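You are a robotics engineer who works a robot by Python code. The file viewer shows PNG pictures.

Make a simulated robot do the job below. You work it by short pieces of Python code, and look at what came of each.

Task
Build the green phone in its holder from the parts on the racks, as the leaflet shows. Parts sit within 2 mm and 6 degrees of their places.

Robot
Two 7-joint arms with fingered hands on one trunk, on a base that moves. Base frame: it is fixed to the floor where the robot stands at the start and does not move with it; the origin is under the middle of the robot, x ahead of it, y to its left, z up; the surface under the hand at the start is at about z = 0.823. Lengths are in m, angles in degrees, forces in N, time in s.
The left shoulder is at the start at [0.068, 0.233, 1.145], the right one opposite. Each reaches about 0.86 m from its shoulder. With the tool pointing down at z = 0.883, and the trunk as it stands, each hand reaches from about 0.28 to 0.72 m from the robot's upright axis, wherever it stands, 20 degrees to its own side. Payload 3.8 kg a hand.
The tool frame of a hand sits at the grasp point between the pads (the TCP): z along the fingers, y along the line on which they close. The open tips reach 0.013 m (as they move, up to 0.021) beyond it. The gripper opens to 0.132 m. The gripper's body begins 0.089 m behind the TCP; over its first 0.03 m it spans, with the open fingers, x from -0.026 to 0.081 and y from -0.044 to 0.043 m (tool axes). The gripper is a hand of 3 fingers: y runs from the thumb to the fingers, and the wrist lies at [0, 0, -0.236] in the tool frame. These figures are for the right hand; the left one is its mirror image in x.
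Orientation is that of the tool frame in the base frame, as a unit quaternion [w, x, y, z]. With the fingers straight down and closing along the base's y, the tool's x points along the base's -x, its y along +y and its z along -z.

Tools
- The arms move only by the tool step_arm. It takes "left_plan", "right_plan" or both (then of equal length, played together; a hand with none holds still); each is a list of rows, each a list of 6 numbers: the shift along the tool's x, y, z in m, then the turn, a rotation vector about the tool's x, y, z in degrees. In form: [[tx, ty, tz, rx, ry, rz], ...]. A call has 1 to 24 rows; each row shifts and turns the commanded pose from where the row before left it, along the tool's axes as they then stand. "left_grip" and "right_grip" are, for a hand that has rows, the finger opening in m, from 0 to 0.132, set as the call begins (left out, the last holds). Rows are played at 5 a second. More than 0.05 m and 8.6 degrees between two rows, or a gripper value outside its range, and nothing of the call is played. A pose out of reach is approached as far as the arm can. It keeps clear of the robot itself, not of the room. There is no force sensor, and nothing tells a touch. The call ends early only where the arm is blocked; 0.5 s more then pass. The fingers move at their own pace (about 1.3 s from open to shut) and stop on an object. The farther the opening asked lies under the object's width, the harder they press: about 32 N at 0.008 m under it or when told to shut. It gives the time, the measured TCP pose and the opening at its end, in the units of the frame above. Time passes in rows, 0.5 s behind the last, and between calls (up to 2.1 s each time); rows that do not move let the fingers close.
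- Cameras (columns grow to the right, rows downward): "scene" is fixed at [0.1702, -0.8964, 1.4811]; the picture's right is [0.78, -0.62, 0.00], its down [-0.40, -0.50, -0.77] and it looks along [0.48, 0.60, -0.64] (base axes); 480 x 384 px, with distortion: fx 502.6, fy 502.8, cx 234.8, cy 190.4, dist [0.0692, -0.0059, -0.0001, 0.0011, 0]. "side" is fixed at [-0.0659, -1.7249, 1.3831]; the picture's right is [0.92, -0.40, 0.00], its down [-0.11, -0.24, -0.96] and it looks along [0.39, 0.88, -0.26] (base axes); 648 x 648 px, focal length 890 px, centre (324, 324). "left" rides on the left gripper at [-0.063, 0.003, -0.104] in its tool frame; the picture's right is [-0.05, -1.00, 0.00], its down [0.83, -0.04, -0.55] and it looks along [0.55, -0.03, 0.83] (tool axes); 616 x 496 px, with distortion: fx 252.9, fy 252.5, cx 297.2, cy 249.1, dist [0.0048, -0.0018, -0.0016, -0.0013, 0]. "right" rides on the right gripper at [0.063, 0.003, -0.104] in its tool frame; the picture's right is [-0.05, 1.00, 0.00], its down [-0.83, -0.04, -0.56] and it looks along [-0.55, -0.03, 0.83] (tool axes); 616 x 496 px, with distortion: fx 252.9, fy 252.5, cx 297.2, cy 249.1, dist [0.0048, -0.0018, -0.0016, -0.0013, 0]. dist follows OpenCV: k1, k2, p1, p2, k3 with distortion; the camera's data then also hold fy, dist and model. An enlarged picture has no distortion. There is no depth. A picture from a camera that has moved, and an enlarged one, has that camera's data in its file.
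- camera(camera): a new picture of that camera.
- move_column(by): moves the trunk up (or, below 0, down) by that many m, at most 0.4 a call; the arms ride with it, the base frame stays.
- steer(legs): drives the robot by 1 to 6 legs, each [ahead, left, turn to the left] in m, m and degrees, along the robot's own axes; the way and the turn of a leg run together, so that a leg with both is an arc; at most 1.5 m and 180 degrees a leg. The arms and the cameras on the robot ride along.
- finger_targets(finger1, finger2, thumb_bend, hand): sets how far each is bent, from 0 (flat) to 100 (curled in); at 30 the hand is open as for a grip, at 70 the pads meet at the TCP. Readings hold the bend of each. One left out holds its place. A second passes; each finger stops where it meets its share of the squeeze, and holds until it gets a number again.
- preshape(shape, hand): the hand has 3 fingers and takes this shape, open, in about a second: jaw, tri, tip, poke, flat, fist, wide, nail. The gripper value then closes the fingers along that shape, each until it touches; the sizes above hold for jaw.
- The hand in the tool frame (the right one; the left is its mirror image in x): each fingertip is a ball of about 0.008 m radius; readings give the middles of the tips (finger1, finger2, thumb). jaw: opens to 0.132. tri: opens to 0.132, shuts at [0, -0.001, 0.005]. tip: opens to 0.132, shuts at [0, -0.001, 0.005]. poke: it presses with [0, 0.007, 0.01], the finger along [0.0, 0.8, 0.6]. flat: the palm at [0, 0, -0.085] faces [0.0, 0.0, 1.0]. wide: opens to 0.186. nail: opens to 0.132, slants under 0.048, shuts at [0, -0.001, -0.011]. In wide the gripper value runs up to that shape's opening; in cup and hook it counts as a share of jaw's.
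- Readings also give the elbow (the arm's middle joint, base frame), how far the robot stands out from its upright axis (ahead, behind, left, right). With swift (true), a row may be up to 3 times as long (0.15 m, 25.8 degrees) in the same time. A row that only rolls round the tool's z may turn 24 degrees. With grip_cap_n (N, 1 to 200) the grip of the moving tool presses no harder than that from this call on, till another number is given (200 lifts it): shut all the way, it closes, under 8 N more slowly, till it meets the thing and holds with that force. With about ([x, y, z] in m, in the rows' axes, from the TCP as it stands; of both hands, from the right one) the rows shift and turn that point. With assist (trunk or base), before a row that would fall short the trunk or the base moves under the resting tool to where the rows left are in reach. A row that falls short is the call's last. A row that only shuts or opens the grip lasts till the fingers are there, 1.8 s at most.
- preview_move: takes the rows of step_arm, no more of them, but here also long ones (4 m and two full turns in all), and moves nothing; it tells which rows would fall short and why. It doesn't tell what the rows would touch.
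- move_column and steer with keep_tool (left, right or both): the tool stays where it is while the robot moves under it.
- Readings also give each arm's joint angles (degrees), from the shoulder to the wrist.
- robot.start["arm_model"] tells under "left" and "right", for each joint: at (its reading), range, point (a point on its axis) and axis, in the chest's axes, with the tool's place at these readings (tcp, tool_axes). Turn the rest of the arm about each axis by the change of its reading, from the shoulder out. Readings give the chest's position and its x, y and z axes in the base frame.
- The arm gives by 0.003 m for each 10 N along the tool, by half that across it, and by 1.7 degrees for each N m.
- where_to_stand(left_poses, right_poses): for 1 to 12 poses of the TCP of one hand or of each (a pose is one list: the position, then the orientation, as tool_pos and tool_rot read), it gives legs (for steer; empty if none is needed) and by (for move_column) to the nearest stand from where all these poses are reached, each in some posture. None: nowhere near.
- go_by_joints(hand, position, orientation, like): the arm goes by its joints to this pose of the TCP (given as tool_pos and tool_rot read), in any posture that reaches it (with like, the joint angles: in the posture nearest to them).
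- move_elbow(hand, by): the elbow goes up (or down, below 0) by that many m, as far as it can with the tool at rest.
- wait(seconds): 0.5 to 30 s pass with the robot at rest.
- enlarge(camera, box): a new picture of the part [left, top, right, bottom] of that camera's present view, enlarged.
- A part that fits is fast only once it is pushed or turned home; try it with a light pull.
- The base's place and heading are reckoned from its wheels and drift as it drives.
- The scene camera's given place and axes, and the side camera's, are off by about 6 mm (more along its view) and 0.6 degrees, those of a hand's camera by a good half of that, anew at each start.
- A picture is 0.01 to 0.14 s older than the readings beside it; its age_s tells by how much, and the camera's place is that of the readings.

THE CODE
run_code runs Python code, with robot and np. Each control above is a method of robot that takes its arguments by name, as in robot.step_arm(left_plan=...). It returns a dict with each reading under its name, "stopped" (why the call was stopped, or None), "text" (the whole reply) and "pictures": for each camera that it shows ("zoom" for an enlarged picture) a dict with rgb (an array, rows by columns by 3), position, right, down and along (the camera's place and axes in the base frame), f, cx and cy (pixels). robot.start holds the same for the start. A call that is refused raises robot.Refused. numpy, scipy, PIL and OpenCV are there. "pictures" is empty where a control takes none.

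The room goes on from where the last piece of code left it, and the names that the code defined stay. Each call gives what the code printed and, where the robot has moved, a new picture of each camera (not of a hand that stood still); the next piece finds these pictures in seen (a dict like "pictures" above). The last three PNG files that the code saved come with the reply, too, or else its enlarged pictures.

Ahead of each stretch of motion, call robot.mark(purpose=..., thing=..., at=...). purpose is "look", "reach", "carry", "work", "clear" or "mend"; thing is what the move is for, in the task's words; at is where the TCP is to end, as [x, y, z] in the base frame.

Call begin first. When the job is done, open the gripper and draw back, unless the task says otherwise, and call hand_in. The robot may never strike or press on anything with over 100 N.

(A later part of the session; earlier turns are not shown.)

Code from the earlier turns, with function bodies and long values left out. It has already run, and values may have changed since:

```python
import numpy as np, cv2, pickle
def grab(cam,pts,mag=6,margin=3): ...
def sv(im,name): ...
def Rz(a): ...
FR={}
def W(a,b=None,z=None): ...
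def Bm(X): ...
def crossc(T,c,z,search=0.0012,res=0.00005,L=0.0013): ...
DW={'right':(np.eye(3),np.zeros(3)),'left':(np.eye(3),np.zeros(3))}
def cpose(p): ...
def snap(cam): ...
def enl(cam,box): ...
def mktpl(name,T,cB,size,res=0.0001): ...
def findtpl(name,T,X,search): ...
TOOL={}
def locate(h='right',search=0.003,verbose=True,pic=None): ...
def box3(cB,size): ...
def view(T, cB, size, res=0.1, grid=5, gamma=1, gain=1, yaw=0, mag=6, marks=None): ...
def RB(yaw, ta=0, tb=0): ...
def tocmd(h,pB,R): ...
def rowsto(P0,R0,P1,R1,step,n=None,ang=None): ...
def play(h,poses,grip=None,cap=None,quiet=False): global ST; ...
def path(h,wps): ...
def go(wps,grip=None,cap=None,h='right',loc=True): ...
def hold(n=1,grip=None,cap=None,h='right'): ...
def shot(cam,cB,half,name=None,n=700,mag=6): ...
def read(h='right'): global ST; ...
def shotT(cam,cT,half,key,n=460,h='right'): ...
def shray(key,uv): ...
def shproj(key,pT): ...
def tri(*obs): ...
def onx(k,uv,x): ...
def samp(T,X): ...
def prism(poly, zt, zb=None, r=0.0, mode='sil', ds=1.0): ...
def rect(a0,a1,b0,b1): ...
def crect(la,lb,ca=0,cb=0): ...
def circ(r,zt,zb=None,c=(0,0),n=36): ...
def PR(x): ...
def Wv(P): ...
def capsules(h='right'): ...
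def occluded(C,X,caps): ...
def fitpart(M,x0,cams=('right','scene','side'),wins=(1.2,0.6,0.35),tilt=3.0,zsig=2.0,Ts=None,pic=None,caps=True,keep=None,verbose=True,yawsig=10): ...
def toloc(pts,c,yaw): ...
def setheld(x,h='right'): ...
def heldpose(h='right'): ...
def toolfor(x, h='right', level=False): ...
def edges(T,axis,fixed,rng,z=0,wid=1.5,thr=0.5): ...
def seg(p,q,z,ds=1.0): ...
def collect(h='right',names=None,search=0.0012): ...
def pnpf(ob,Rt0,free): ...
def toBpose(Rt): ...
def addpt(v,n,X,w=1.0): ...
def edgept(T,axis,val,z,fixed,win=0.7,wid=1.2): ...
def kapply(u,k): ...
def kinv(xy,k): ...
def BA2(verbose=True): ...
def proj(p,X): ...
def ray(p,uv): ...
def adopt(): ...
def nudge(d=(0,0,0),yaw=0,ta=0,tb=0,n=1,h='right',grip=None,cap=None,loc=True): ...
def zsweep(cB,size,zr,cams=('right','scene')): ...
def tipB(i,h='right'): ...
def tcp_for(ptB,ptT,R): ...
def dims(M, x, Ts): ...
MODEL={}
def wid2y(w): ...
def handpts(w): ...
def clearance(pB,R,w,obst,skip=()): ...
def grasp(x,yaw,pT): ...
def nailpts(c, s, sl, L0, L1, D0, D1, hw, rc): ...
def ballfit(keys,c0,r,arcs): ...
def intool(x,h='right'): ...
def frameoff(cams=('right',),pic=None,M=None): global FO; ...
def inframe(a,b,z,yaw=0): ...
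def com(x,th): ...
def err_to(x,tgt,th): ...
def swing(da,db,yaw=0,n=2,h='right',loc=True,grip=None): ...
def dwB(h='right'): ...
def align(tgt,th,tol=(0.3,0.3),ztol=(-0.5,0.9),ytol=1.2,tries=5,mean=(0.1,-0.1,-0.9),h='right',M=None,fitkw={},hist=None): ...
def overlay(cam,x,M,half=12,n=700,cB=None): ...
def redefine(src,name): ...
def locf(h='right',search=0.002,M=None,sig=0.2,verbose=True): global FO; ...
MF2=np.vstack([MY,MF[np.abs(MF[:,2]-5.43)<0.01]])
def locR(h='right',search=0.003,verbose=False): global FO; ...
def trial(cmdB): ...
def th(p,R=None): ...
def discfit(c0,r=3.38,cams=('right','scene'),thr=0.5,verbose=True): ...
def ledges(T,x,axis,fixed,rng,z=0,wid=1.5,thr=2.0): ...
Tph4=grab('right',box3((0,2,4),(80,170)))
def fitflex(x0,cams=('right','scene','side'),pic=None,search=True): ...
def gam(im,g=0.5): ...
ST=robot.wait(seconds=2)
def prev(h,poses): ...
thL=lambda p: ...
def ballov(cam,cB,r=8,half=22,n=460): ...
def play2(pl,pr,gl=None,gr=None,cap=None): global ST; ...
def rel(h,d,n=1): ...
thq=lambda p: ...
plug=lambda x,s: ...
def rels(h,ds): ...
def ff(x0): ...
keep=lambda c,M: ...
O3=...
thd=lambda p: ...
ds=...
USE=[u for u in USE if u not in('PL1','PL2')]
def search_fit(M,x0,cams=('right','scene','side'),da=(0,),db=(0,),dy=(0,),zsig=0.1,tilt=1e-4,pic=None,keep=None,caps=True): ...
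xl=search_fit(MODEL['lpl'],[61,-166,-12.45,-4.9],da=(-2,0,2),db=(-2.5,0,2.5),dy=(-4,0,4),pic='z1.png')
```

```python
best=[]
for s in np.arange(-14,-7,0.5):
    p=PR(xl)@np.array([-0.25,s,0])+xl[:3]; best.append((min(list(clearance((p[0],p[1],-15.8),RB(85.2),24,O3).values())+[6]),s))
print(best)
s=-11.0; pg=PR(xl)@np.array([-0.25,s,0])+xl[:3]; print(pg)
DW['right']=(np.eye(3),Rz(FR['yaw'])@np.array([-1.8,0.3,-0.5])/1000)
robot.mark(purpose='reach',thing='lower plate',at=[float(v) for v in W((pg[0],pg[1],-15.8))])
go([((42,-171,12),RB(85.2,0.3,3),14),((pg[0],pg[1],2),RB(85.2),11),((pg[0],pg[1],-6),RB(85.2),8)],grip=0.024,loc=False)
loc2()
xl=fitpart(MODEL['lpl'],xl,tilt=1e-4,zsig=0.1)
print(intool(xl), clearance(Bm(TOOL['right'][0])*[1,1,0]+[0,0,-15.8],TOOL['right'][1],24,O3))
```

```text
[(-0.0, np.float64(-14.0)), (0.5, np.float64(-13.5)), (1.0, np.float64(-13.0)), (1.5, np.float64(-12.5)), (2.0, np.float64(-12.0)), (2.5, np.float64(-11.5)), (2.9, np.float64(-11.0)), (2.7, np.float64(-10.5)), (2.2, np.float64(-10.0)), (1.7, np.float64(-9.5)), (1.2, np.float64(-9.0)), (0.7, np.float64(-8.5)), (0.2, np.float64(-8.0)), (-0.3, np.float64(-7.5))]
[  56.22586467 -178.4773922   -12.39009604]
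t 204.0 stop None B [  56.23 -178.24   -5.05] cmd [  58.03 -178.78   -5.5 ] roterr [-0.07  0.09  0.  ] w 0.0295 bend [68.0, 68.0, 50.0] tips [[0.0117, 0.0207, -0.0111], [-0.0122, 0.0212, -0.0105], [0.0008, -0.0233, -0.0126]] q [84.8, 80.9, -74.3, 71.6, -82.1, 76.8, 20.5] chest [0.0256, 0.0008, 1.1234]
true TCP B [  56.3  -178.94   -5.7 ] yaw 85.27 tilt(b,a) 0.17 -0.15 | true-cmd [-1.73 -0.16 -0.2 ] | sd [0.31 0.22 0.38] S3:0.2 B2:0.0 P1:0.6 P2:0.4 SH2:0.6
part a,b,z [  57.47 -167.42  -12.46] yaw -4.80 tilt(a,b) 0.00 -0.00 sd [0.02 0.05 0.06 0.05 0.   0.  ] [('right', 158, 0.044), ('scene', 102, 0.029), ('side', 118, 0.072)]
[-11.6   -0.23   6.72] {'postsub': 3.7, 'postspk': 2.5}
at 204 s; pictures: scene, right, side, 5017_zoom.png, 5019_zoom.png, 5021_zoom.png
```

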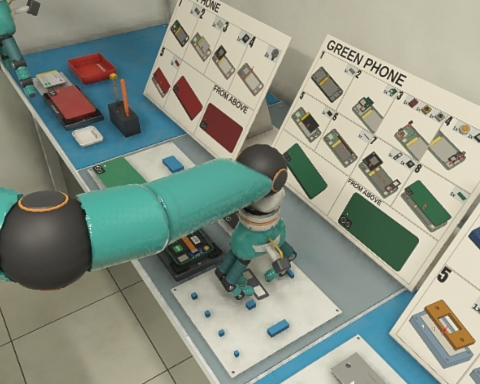

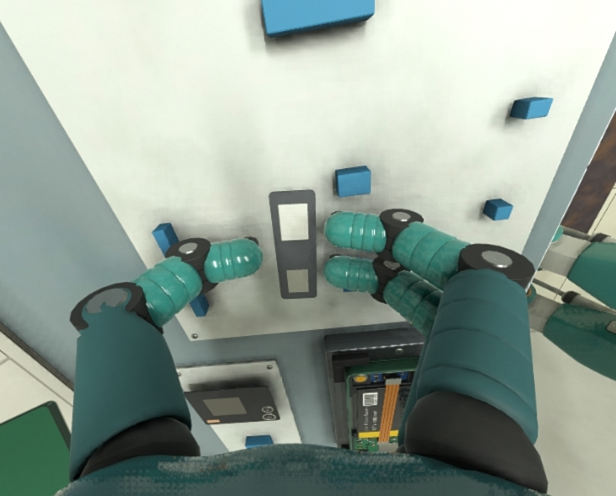

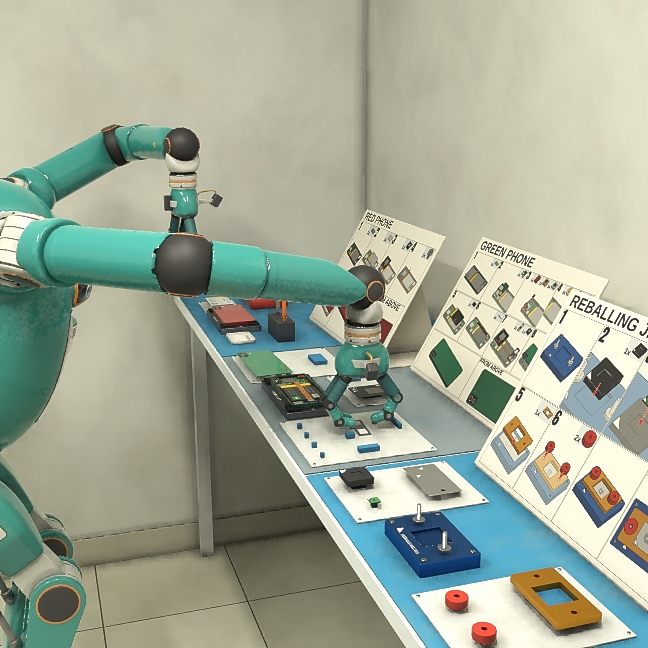

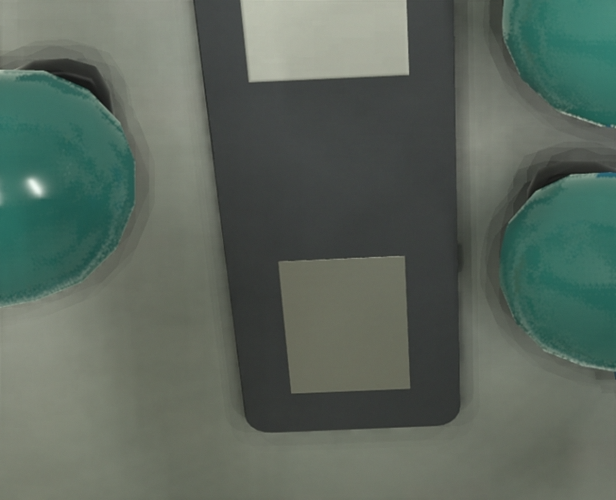

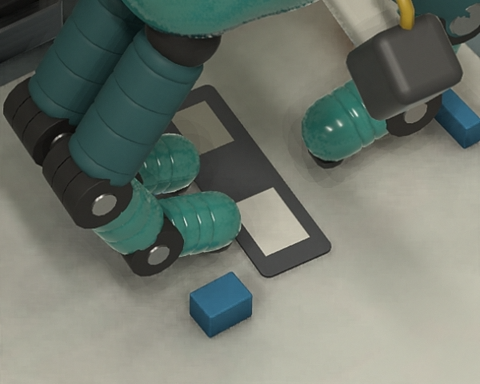

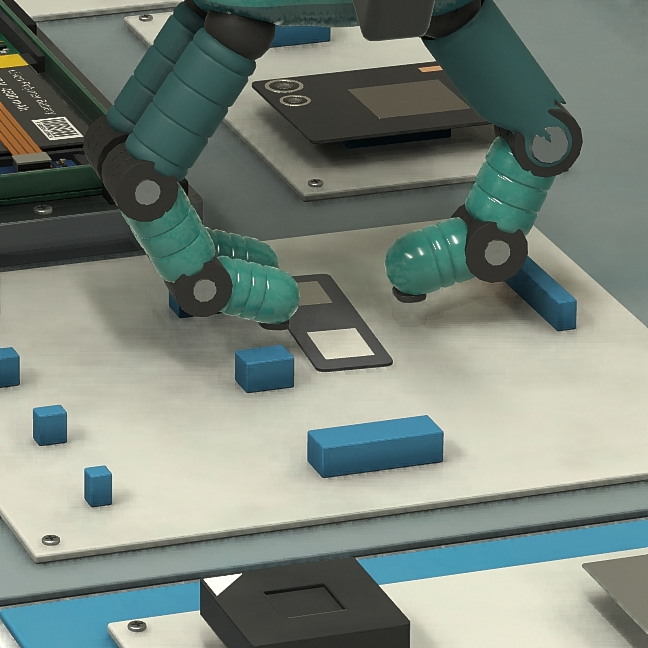

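```python
play('right',rels('right',[(0,0.4,-4),(0,0.4,-7.5),(0,0.4,-9.8),(0,0.4,-11.4)]))
loc2()
xl=fitpart(MODEL['lpl'],xl,tilt=1e-4,zsig=0.1); print(intool(xl))
sv(np.hstack([gam(shot('side',(56,-178,-10),28)),gam(shot('right',(56,-178,-12),28))]),'z2.png')
```

```text
t 205.3 stop None B [  54.92 -177.27  -18.25] cmd [  58.03 -178.38  -16.9 ] roterr [0.02 0.16 0.  ] w 0.0241 bend [68.0, 68.0, 52.0] tips [[0.012, 0.0193, -0.0107], [-0.0121, 0.0196, -0.0114], [0.0003, -0.0203, -0.0119]] q [85.0, 80.1, -76.8, 70.9, -81.4, 74.6, 20.3] chest [0.0245, 0.0007, 1.1229]
true TCP B [  56.61 -177.94  -17.08] yaw 85.26 tilt(b,a) 0.15 -0.18 | true-cmd [-1.41  0.44 -0.18] | sd [0.3  0.23 0.36] S3:0.3 B2:0.1 P1:0.3 P2:0.2 SH2:0.9
part a,b,z [  57.51 -167.4   -12.48] yaw -4.78 tilt(a,b) 0.00 -0.00 sd [0.02 0.05 0.05 0.05 0.   0.  ] [('right', 158, 0.037), ('scene', 98, 0.046), ('side', 105, 0.092)]
[-1.056e+01 -1.000e-02 -4.630e+00]
at 205 s; pictures: scene, right, side, z2.png
```

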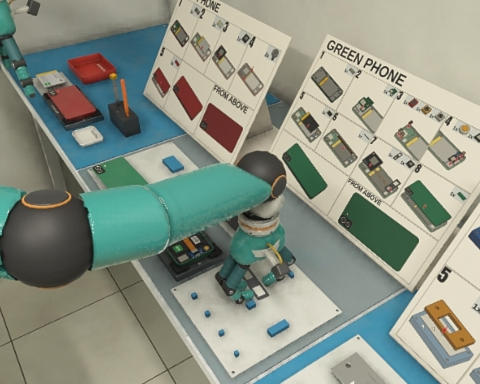

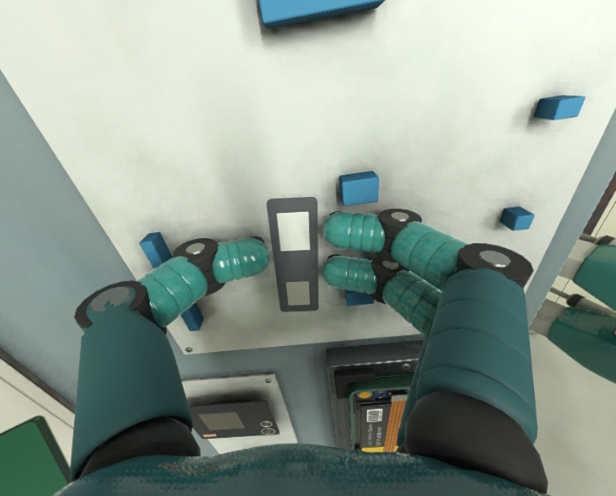

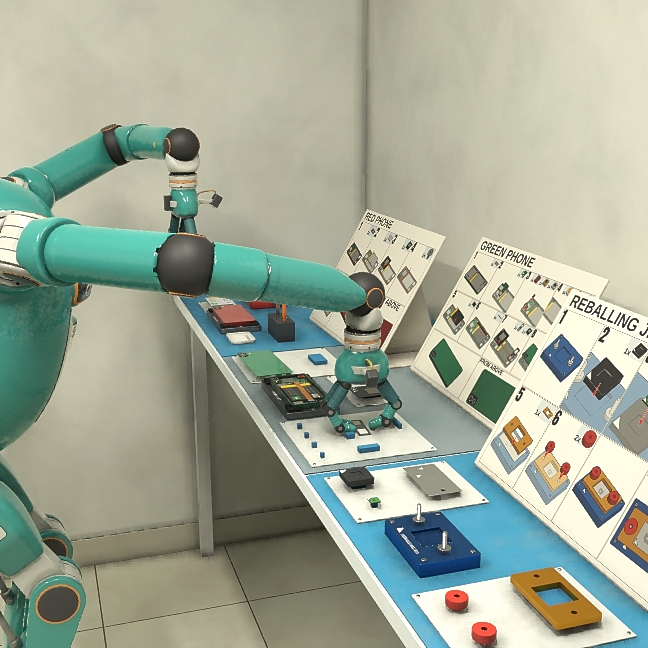

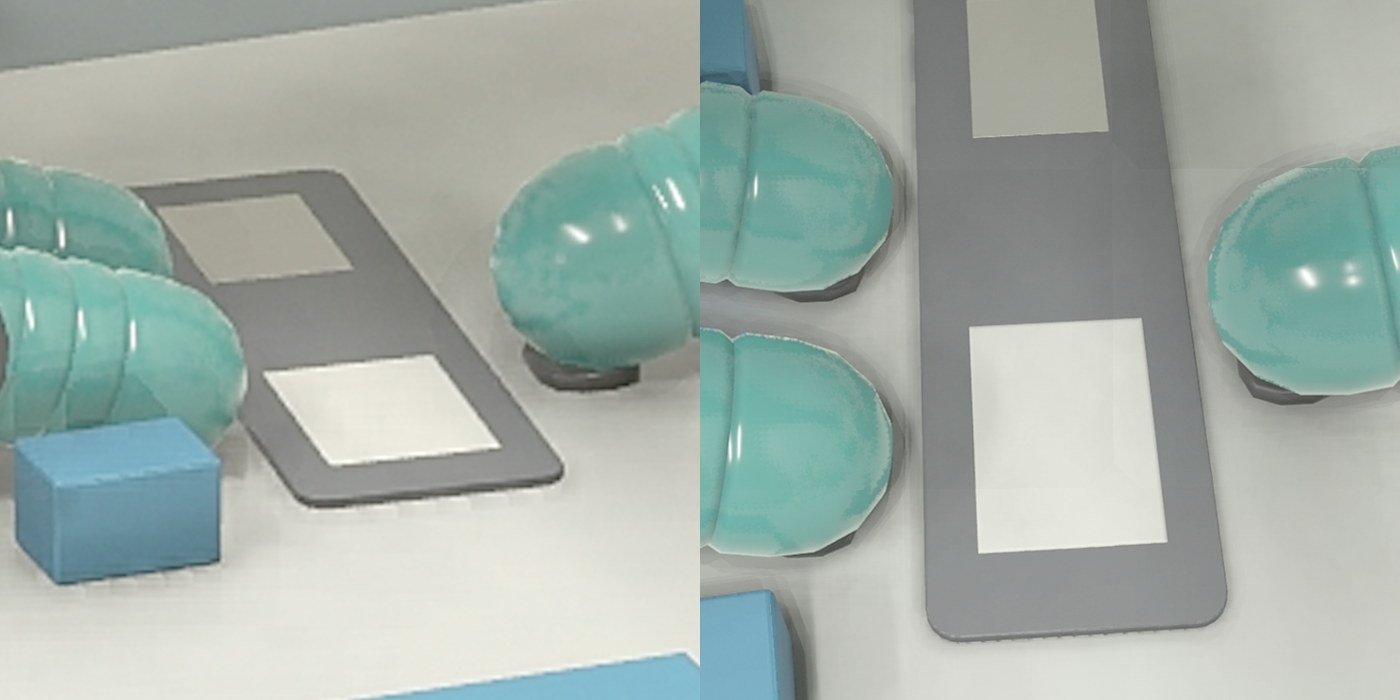

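```python
hold(1,grip=0,cap=5)
w0=ST['right_width']
if w0>0.012:
    robot.mark(purpose='carry',thing='lower plate',at=[float(v) for v in W((11,-66,6))])
    play('right',rels('right',[(0,0,3),(0,0,8),(0,0,16)]))
    loc2()
    x0=xl+[0,0,14.5,0,0,0]
    xh=search_fit(MODEL['lpl'],x0,da=(-1,0,1),zsig=1.5,tilt=4,pic='z1.png'); print(intool(xh))
    sv(np.hstack([gam(shot('side',xh[:3]+[0,-11,0],28)),gam(shot('right',xh[:3]+[0,-11,0],28))]),'z2.png')
```

```text
t 206.0 stop None B [  53.84 -177.49  -15.75] cmd [  58.03 -178.38  -16.9 ] roterr [-0.07  0.09  0.  ] w 0.0173 bend [71.0, 71.0, 55.0] tips [[0.0125, 0.0156, -0.0118], [-0.0123, 0.016, -0.0113], [-0.0004, -0.0171, -0.0114]] q [85.0, 80.1, -76.8, 71.1, -81.4, 74.7, 20.4] chest [0.0243, 0.0009, 1.1229]
t 206.9 stop None B [ 5.5340e+01 -1.7834e+02  5.0000e-02] cmd [  58.03 -178.38   -0.9 ] roterr [-0.07  0.09  0.  ] w 0.0161 bend [71.0, 71.0, 55.0] tips [[0.0125, 0.0156, -0.0118], [-0.0123, 0.016, -0.0113], [-0.0004, -0.0171, -0.0114]] q [86.2, 81.1, -76.2, 71.7, -81.2, 76.5, 20.4] chest [0.0246, 0.0006, 1.1229]
true TCP B [  56.19 -178.63   -1.03] yaw 85.29 tilt(b,a) 0.15 -0.18 | true-cmd [-1.83 -0.26 -0.13] | sd [0.31 0.22 0.39] S3:0.2 B2:0.0 P1:0.5 P2:0.5 SH2:0.7
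part a,b,z [  57.2  -168.27    2.95] yaw -4.75 tilt(a,b) 0.42 1.37 sd [0.03 0.06 0.08 0.06 0.09 0.39] [('right', 112, 0.028), ('scene', 78, 0.068), ('side', 98, 0.072)]
[-10.4   -0.14  -4.02]
at 207 s; pictures: scene, right, side, z1.png, z2.png
```

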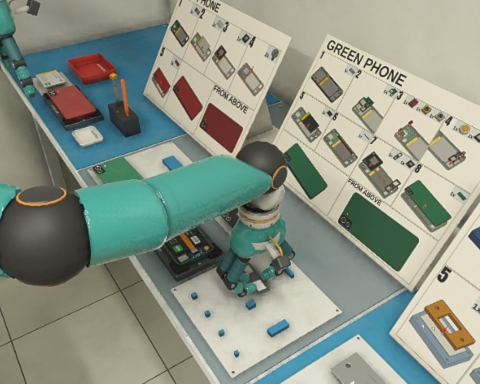

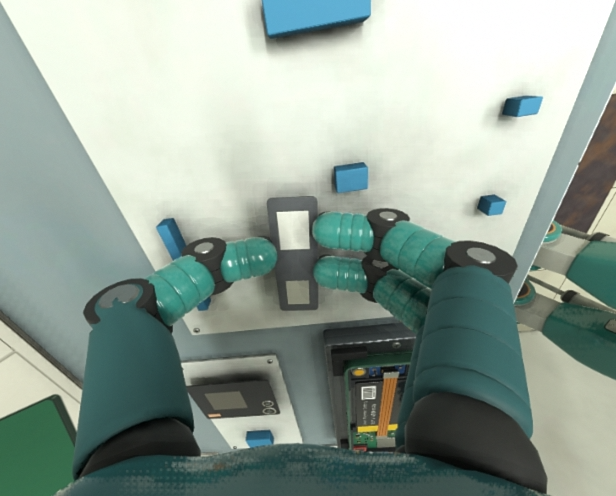

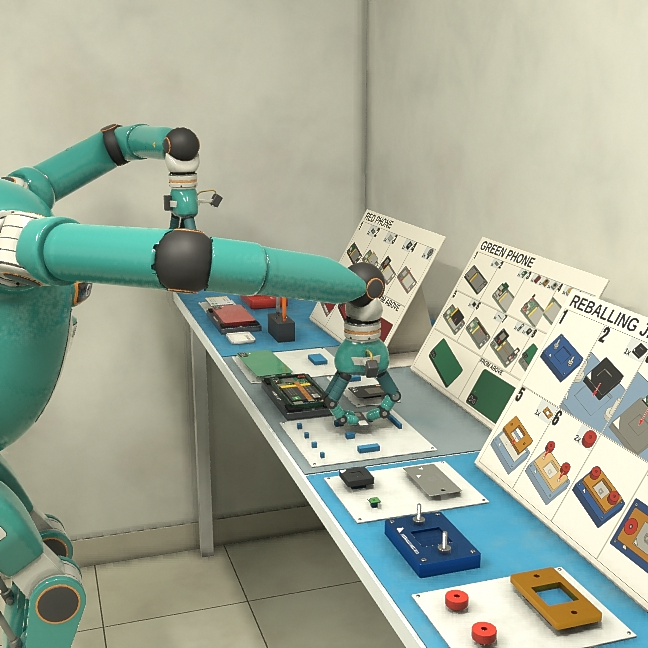

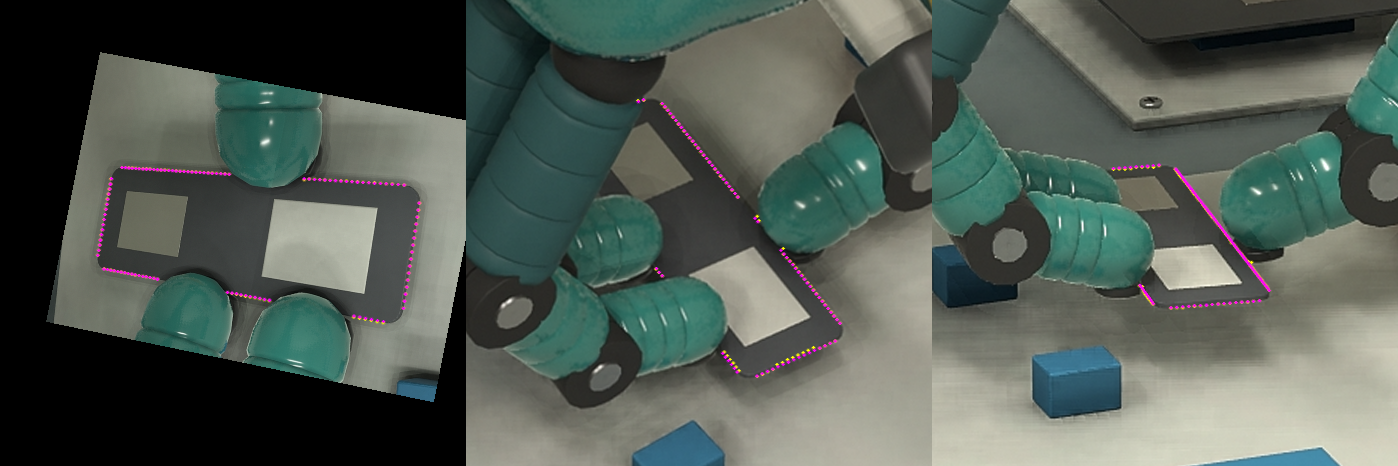

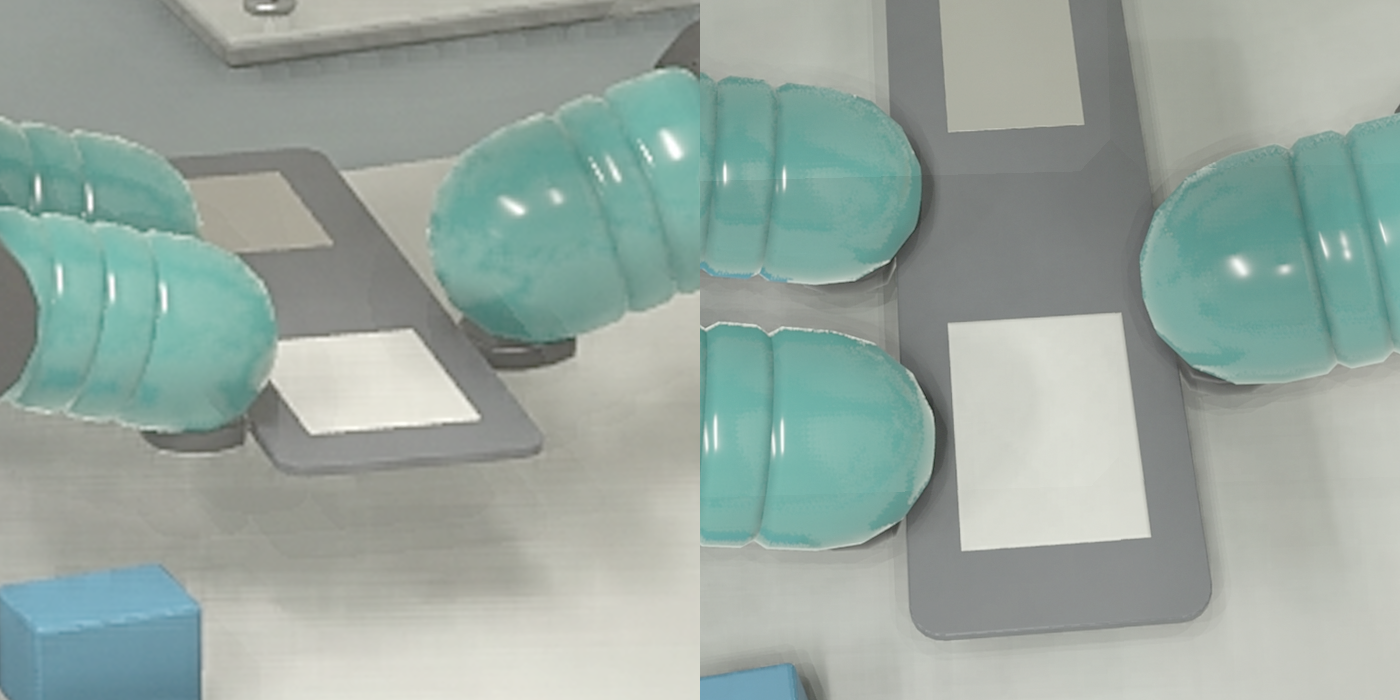

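```python
setheld(xh)
tgtL=inframe(0,-65.5,14.5,90)
pT,RT=toolfor(tgtL); print(pT)
yawT=85.29+94.75
DW['right']=(np.eye(3),Rz(FR['yaw'])@np.array([-1.4,0.3,-0.4])/1000)
robot.mark(purpose='carry',thing='lower plate',at=[float(v) for v in W(pT-[0,0,6])])
poses=path('right',[((50,-163,14),RB(101.5),20),((22,-95,22),RB(159),20),((pT[0]+2,pT[1]-5,16),RB(175.5),20),(pT,RB(yawT),10)])
print(len(poses),prev('right',poses)[:160])
play('right',poses)
loc2(pic='z3.png')
hp=heldpose(); print(np.round(hp,2))
xh=fitpart(MODEL['lpl'],hp,pic='z1.png',zsig=0.7); print(intool(xh))
```

```text
in hand [-10.4   -0.14  -4.02]
[ 10.19599388 -65.48355182  10.48190775]
12 every row is in reach
right fingertips at the last pose, as now bent (base frame): [[0.52, -0.383, 0.861], [0.496, -0.381, 0.861], [0.511, -0.349, 0.862]]
t 209.8 stop None B [  9.63 -66.04  11.25] cmd [ 11.6  -65.78  10.88] roterr [-0.11  0.01 -0.02] w 0.0161 bend [71.0, 71.0, 55.0] tips [[0.0125, 0.0156, -0.0118], [-0.0123, 0.016, -0.0113], [-0.0004, -0.0171, -0.0114]] q [88.1, 82.2, -74.1, 95.7, -86.2, 77.5, -50.3] chest [0.0262, -0.0006, 1.1228]
true TCP B [ 10.32 -65.45   9.81] yaw -179.82 tilt(b,a) -0.19 -0.10 | true-cmd [-1.28  0.34 -1.07] | sd [0.15 0.05 0.22] S1:0.6 B2:0.5 L2:0.5
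[-9.000e-02 -6.533e+01  1.379e+01  9.014e+01 -1.370e+00  3.100e-01]
part a,b,z [ -0.1  -65.31  13.86] yaw 90.09 tilt(a,b) -0.26 0.23 sd [0.06 0.03 0.08 0.07 0.28 0.16] [('right', 108, 0.039), ('scene', 83, 0.125), ('side', 73, 0.063)]
[-10.41  -0.16  -4.08]
at 210 s; pictures: scene, right, side, z3.png, z1.png
```

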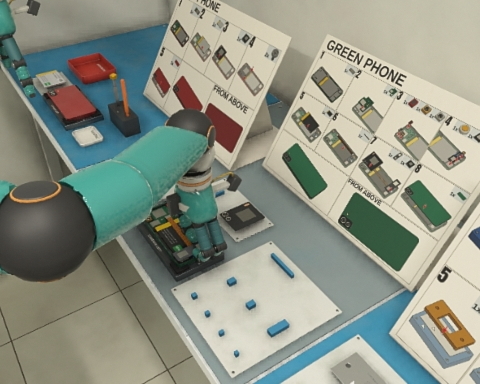

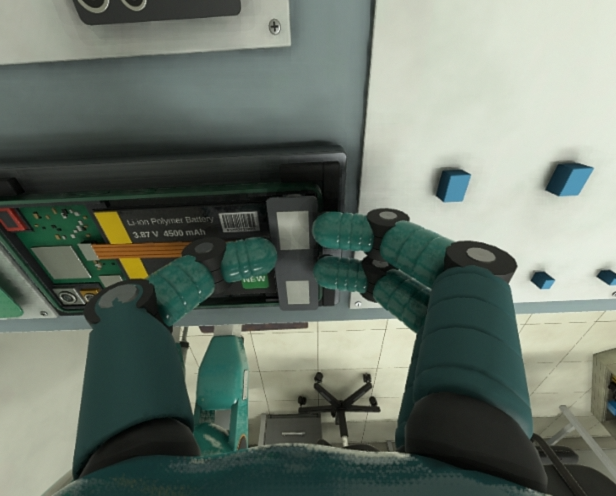

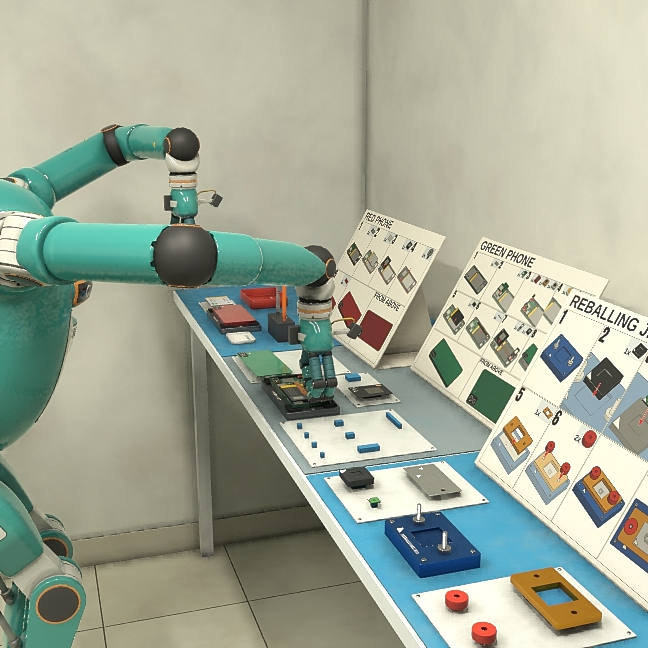

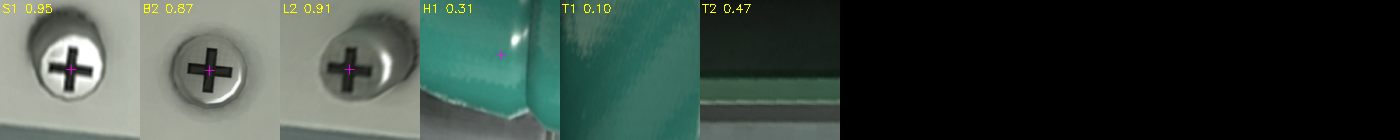

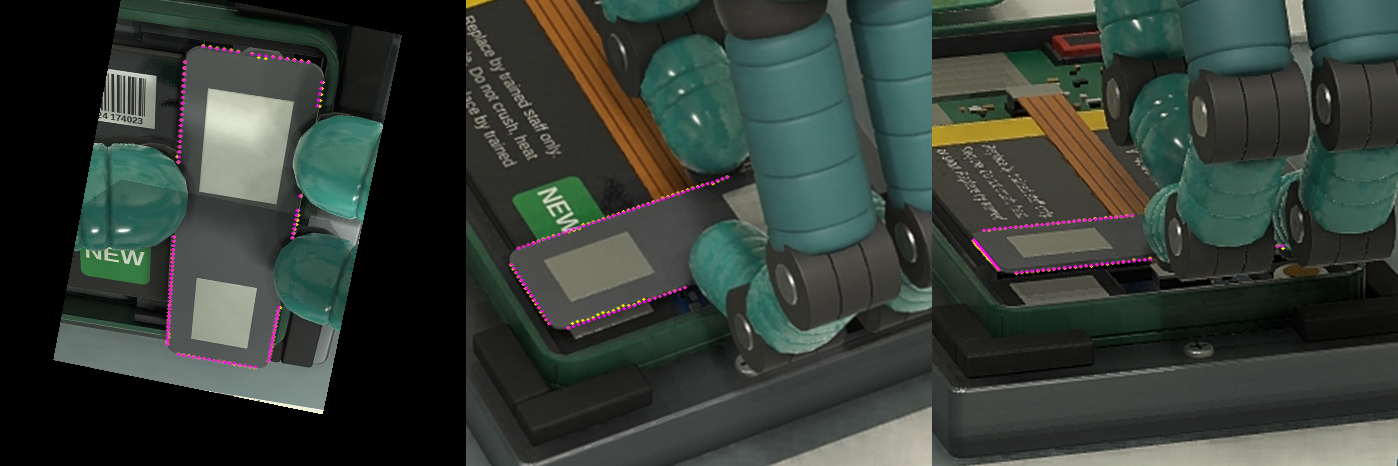

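```python
setheld(xh)
T=grab('right',box3((0,-60,7),(90,60)))
sv(view(T,(0,-60,7.3),(90,60),res=0.08,grid=5,gamma=0.6),'z1.png')
print('far wall',edges(T,0,-46,(30,40),z=7.3)); print('far wall',edges(T,0,-66,(30,40),z=7.3)); print('near wall',edges(T,0,-42,(-40,-30),z=7.3))
print('end wall',edges(T,1,31.5,(-84,-72),z=7.3,wid=0.6)); print('end wall',edges(T,1,-25,(-84,-72),z=7.3,wid=1))
sv(view(Tph4,(0,-62,7.3),(84,44),res=0.08,grid=5,gamma=0.6),'z2.png')
```

```text
in hand [-10.41  -0.16  -4.08]
far wall slope -0.37: 30.33(13.6) 30.57(6.9) 31.05(1.5) 31.65(2.0) 32.13(0.9) 32.58(0.7) 33.18(5.2) 33.42(1.4) 33.78(2.4) 34.86(11.5) 35.22(2.6) 36.54(6.6) 36.78(3.5) 38.97(12.3) 39.45(9.3)
far wall slope -0.37: 31.62(3.7) 32.13(1.4) 32.85(2.8) 33.24(15.8) 33.84(2.3) 34.86(10.4) 35.25(4.1) 36.57(3.0) 36.99(3.1) 37.95(6.8) 38.76(4.5) 39.09(7.3)
near wall slope -1.01: -37.54(5.4) -36.43(5.7) -36.07(5.0) -35.05(0.7) -34.66(8.6) -34.12(1.4)
end wall slope -0.07: -80.04(5.6) -79.74(3.5) -79.38(7.5) -78.93(14.3) -78.69(1.4) -77.52(1.8) -76.86(18.4) -76.20(18.1) -75.96(11.4) -75.72(4.0) -75.39(1.9) -75.06(2.0) -74.40(0.7)
end wall slope -0.07: -83.01(0.7) -81.36(1.2) -80.52(0.6) -79.95(6.5) -79.65(3.0) -79.29(12.1) -78.12(1.4) -77.85(1.3) -77.61(5.6) -77.07(10.1) -76.77(7.4) -76.47(0.5)
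at 210 s; pictures: z1.png, z2.png
```

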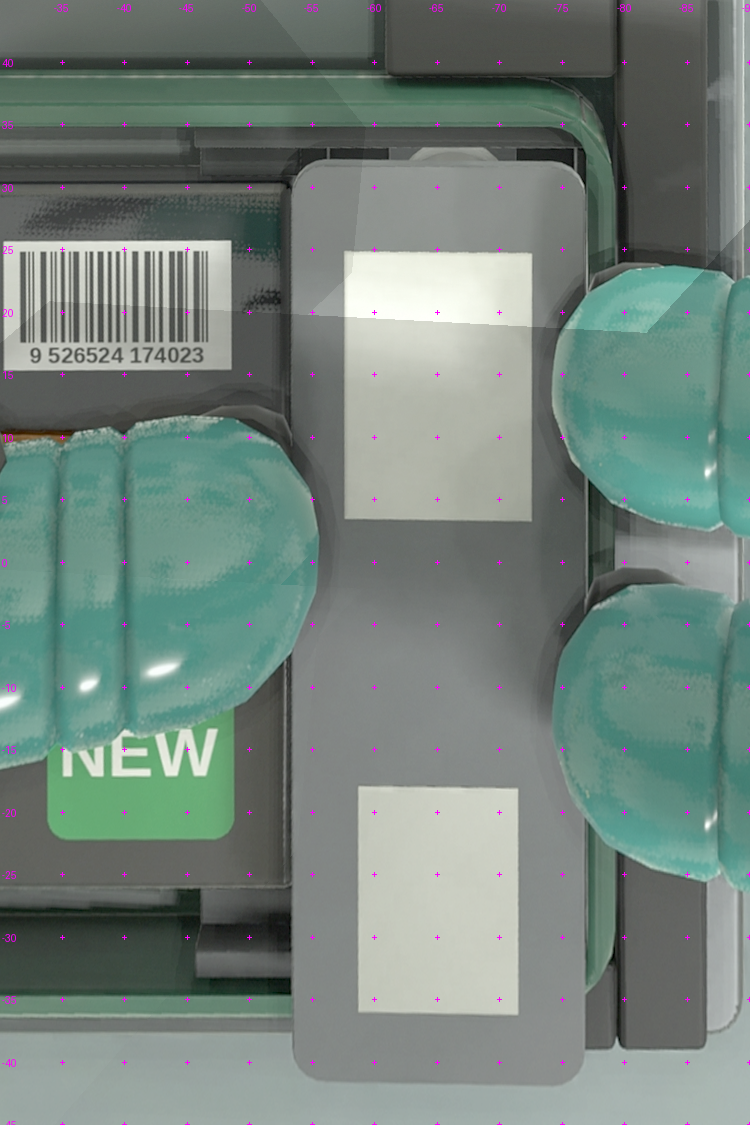

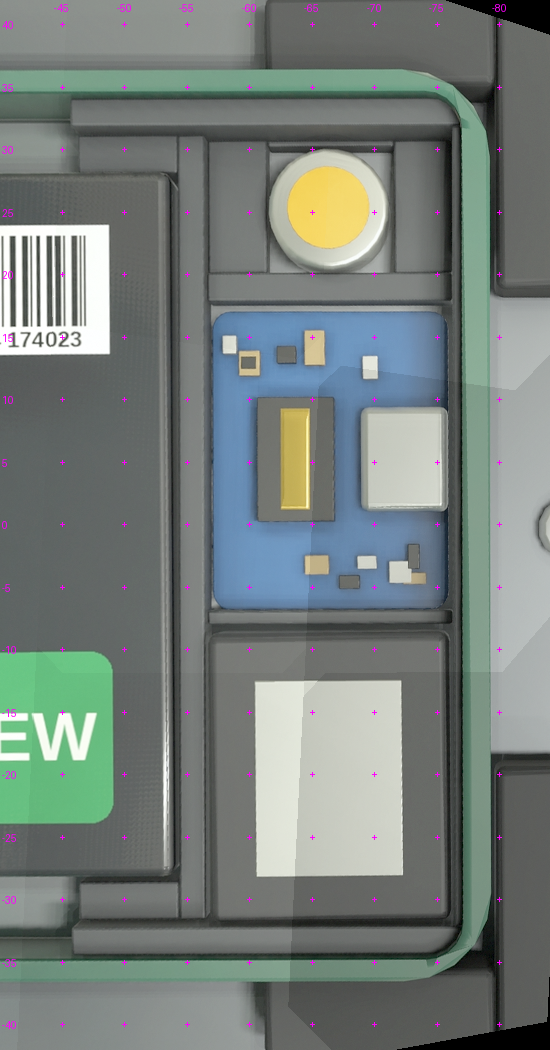

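```python
for nm,TT in (('ph4',Tph4),('now',T)):
    print(nm,np.round(Bm(cpose(TT[0])[1]),1))
    for b in (-42,-66):
        print(b,'far',edges(TT,0,b,(33.5,37.5),z=7.3,thr=2)); print(b,'near',edges(TT,0,b,(-37.5,-33.5),z=7.3,thr=2))
print('end',edges(Tph4,1,10,(-81,-75),z=7.3,thr=2))
print(np.unique(np.round(MF2[:,[2,4,5]],2),axis=0)); 
for nrm in ((1,0),(-1,0),(0,1),(0,-1)):
    m=MF2[(np.abs(MF2[:,4]-nrm[0])<.01)&(np.abs(MF2[:,5]-nrm[1])<.01)]
    print(nrm,np.unique(np.round(m[:,[0 if nrm[0] else 1,2]],2),axis=0).tolist())
Ts_=grab('scene',box3((0,-50,7),(90,70))); Td_=grab('side',box3((0,-50,7),(90,70)))
for nm,TT in (('scene',Ts_),('side',Td_)):
    print(nm,'near',edges(TT,0,-35,(-38,-33),z=7.3,thr=1,wid=4))
```

```text
ph4 [ -3.8 -76.3 114.6]
-42 far slope 0.37: 34.67(11.1) 36.38(8.7) 36.74(2.0) 37.13(2.3)
-42 near slope -0.30: -36.54(2.8) -36.30(2.5) -34.89(14.4)
-66 far slope 0.37: 34.07(13.1) 34.73(12.1) 36.44(17.2)
-66 near slope -0.30: -36.51(11.5) -36.21(3.9) -34.77(26.4) -34.50(4.3) -34.26(14.0)
now [ 75.5 -70.1 116.3]
-42 far slope -0.37: 33.83(5.0) 34.88(7.2) 35.21(2.3) 36.53(5.5) 36.77(4.0)
-42 near slope -1.02: -36.42(5.7) -36.09(5.1) -34.65(8.7)
-66 far slope -0.37: 33.86(2.3) 34.85(10.3) 35.24(4.0) 36.56(3.0) 36.98(3.1)
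-66 near slope -1.02: -36.12(8.0)
end slope -0.02: -79.86(2.4) -79.20(11.4) -77.31(12.4) -76.95(31.1) -76.38(3.7) -75.81(9.5) -75.57(8.5) -75.30(7.0)
[[ 0.   -1.   -0.  ]
 [ 0.    0.   -1.  ]
 [ 0.    0.    1.  ]
 [ 0.    1.   -0.  ]
 [ 5.43 -1.   -0.  ]
 [ 5.43  1.   -0.  ]]
(1, 0) [[-32.7, 5.43], [28.02, 0.0], [32.6, 5.43]]
(-1, 0) [[-32.7, 5.43], [-28.08, 0.0], [32.6, 5.43]]
(0, 1) [[29.83, 0.0]]
(0, -1) [[18.85, 0.0]]
scene near slope 0.37: -36.80(1.6) -35.06(1.5)
side near slope 0.72: -36.86(1.4) -35.09(3.3) -33.50(1.2)
at 210 s; pictures: 5141_zoom.png, 5143_zoom.png
```

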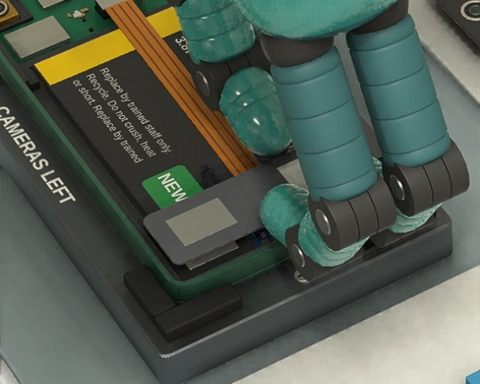

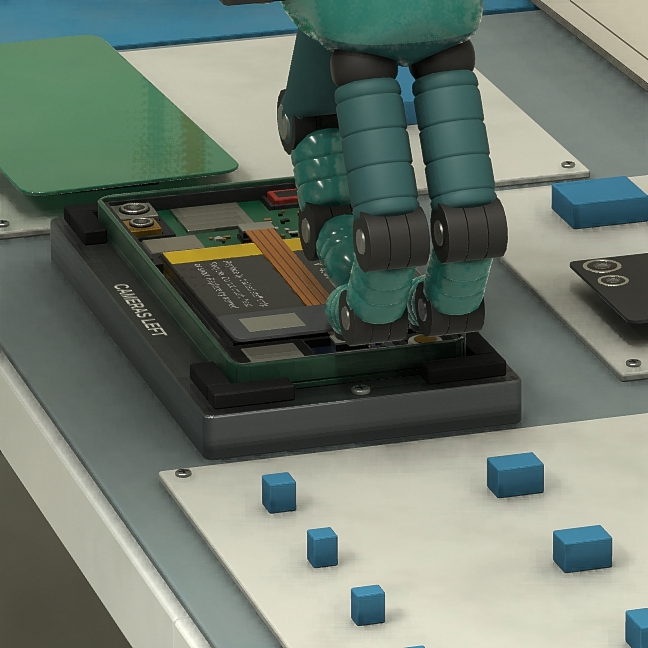

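```python
play('right',rels('right',[(0,0,-2),(0,0,-3.7),(0,0,-5.0)]))
loc2()
xh=fitpart(MODEL['lpl'],heldpose(),zsig=0.7,tilt=0.5); print(intool(xh), np.round(heldpose(),2))
T=grab('right',box3((0,-60,7),(90,60)))
print('far wall',edges(T,0,-46,(33.5,37.5),z=7.07)); print('near wall',edges(T,0,-42,(-37.5,-33.5),z=7.07))
sv(np.hstack([gam(shot('side',(-25,-68,7),20)),gam(shot('right',(28,-66,7),20))]),'z2.png')
```

```text
t 210.6 stop None B [  9.26 -65.38   6.35] cmd [ 11.6  -65.78   5.88] roterr [-0.11  0.12  0.21] w 0.0161 bend [71.0, 71.0, 55.0] tips [[0.0125, 0.0156, -0.0118], [-0.0123, 0.016, -0.0113], [-0.0004, -0.0171, -0.0114]] q [87.7, 81.9, -74.3, 95.5, -86.5, 77.0, -50.1] chest [0.0262, -0.0006, 1.1227]
true TCP B [ 10.06 -64.82   5.08] yaw -179.99 tilt(b,a) -0.18 -0.07 | true-cmd [-1.54  0.96 -0.8 ] | sd [0.14 0.05 0.21] S1:0.6 B2:0.5 L2:0.5
part a,b,z [ -0.33 -64.68   9.17] yaw 89.97 tilt(a,b) -0.16 0.46 sd [0.06 0.03 0.08 0.07 0.23 0.14] [('right', 106, 0.031), ('scene', 83, 0.059), ('side', 71, 0.141)]
[-10.38  -0.14  -4.12] [ -0.37 -64.66   9.12  89.92  -0.23   0.24]
far wall slope -0.38: 33.68(1.9) 34.70(10.6) 35.06(2.8) 36.41(7.5) 36.65(3.4)
near wall slope -1.06: -36.75(5.8) -36.42(5.9) -34.98(8.4) -34.47(1.6)
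at 211 s; pictures: scene, right, side, z2.png
```

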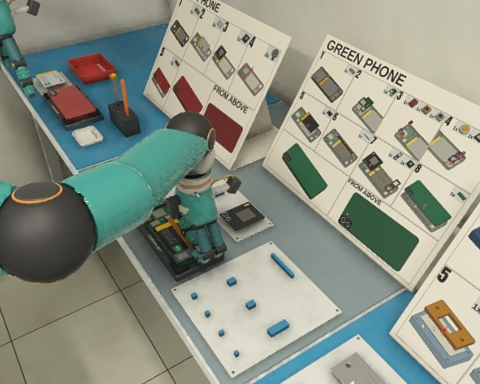

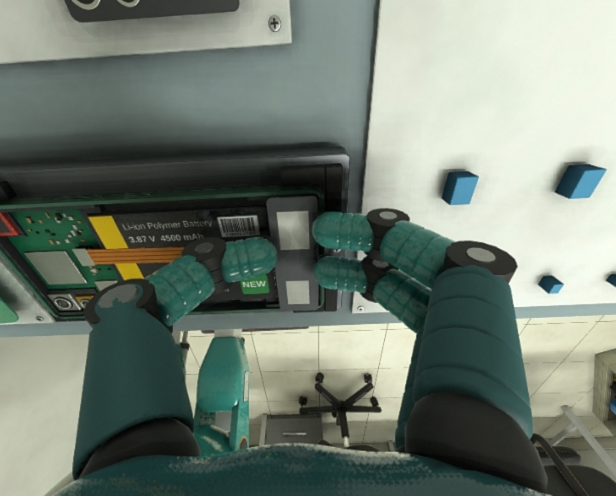

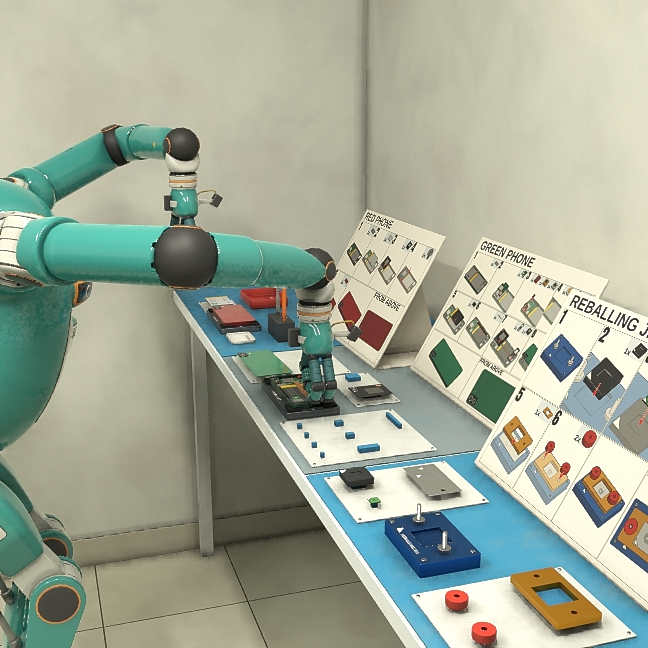

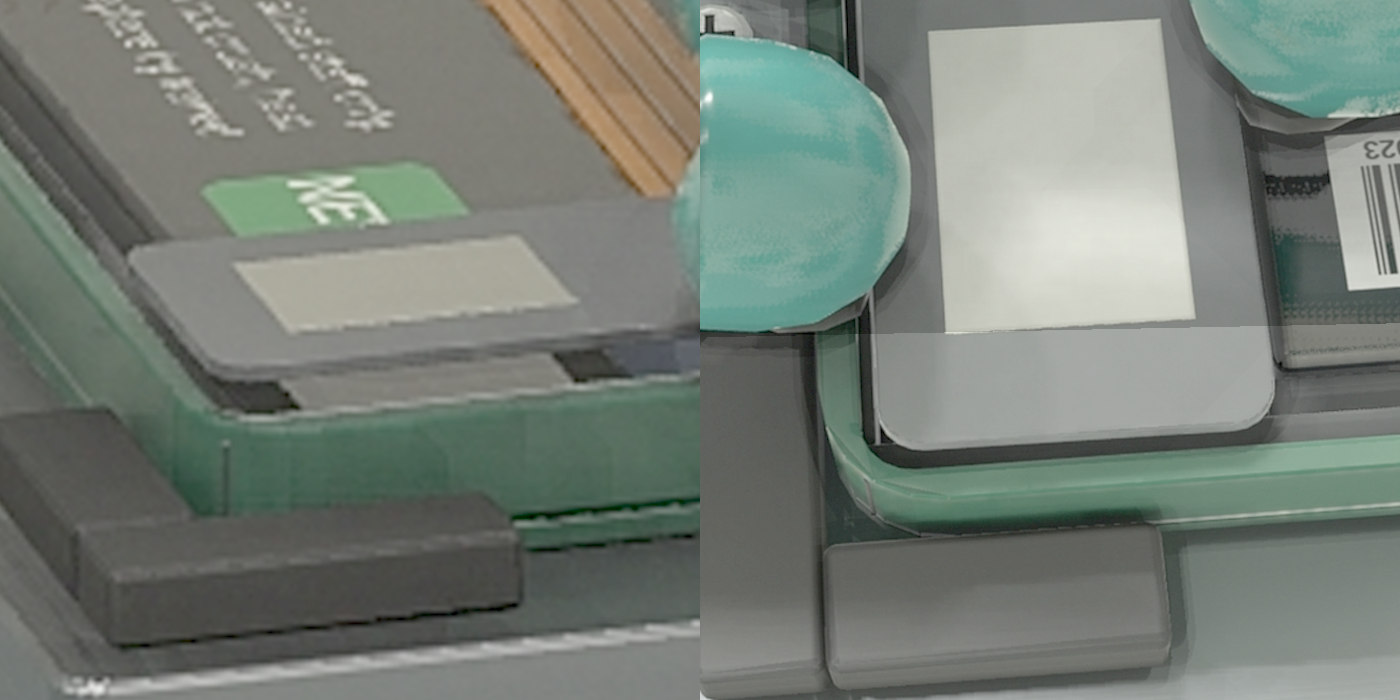

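```python
nudge((0.2,-0.6,-0.4),loc=False); loc2()
xh=fitpart(MODEL['lpl'],heldpose(),zsig=0.7,tilt=0.5)
T=grab('right',box3((0,-60,7),(90,60)))
print('far wall',edges(T,0,-46,(33.5,37.5),z=7.07)); print('near wall',edges(T,0,-42,(-37.5,-33.5),z=7.07)); print('end wall',edges(T,1,-25,(-81,-74),z=7.07,wid=1))
```

```text
t 211.1 stop None B [ 10.82 -64.92   4.75] cmd [ 11.8  -66.38   5.48] roterr [-0.11  0.12  0.21] w 0.0158 bend [71.0, 71.0, 55.0] tips [[0.0125, 0.0156, -0.0118], [-0.0123, 0.016, -0.0113], [-0.0004, -0.0171, -0.0114]] q [87.5, 82.0, -74.3, 95.6, -86.5, 76.8, -50.1] chest [0.0263, -0.0006, 1.1228]
true TCP B [  9.76 -65.68   3.92] yaw -179.99 tilt(b,a) -0.16 -0.07 | true-cmd [-2.03  0.7  -1.57] | sd [0.14 0.05 0.21] S1:0.5 B2:0.4 L2:0.4
part a,b,z [ -0.61 -65.66   8.01] yaw 89.96 tilt(a,b) -0.36 0.79 sd [0.07 0.03 0.08 0.07 0.29 0.19] [('right', 107, 0.032), ('scene', 83, 0.07), ('side', 73, 0.281)]
far wall slope -0.38: 33.65(2.5) 34.70(12.4) 35.03(2.9) 36.38(8.3) 36.62(3.7)
near wall slope -1.07: -37.32(5.5) -36.75(5.1) -36.42(5.4) -34.98(9.1) -34.44(1.7)
end wall slope -0.07: -79.95(6.2) -79.59(2.8) -79.32(14.0) -77.55(4.9) -77.07(5.2) -76.71(16.9) -76.44(0.5)
at 211 s; pictures: scene, side, 5221_zoom.png, 5222_zoom.png, 5223_zoom.png
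```

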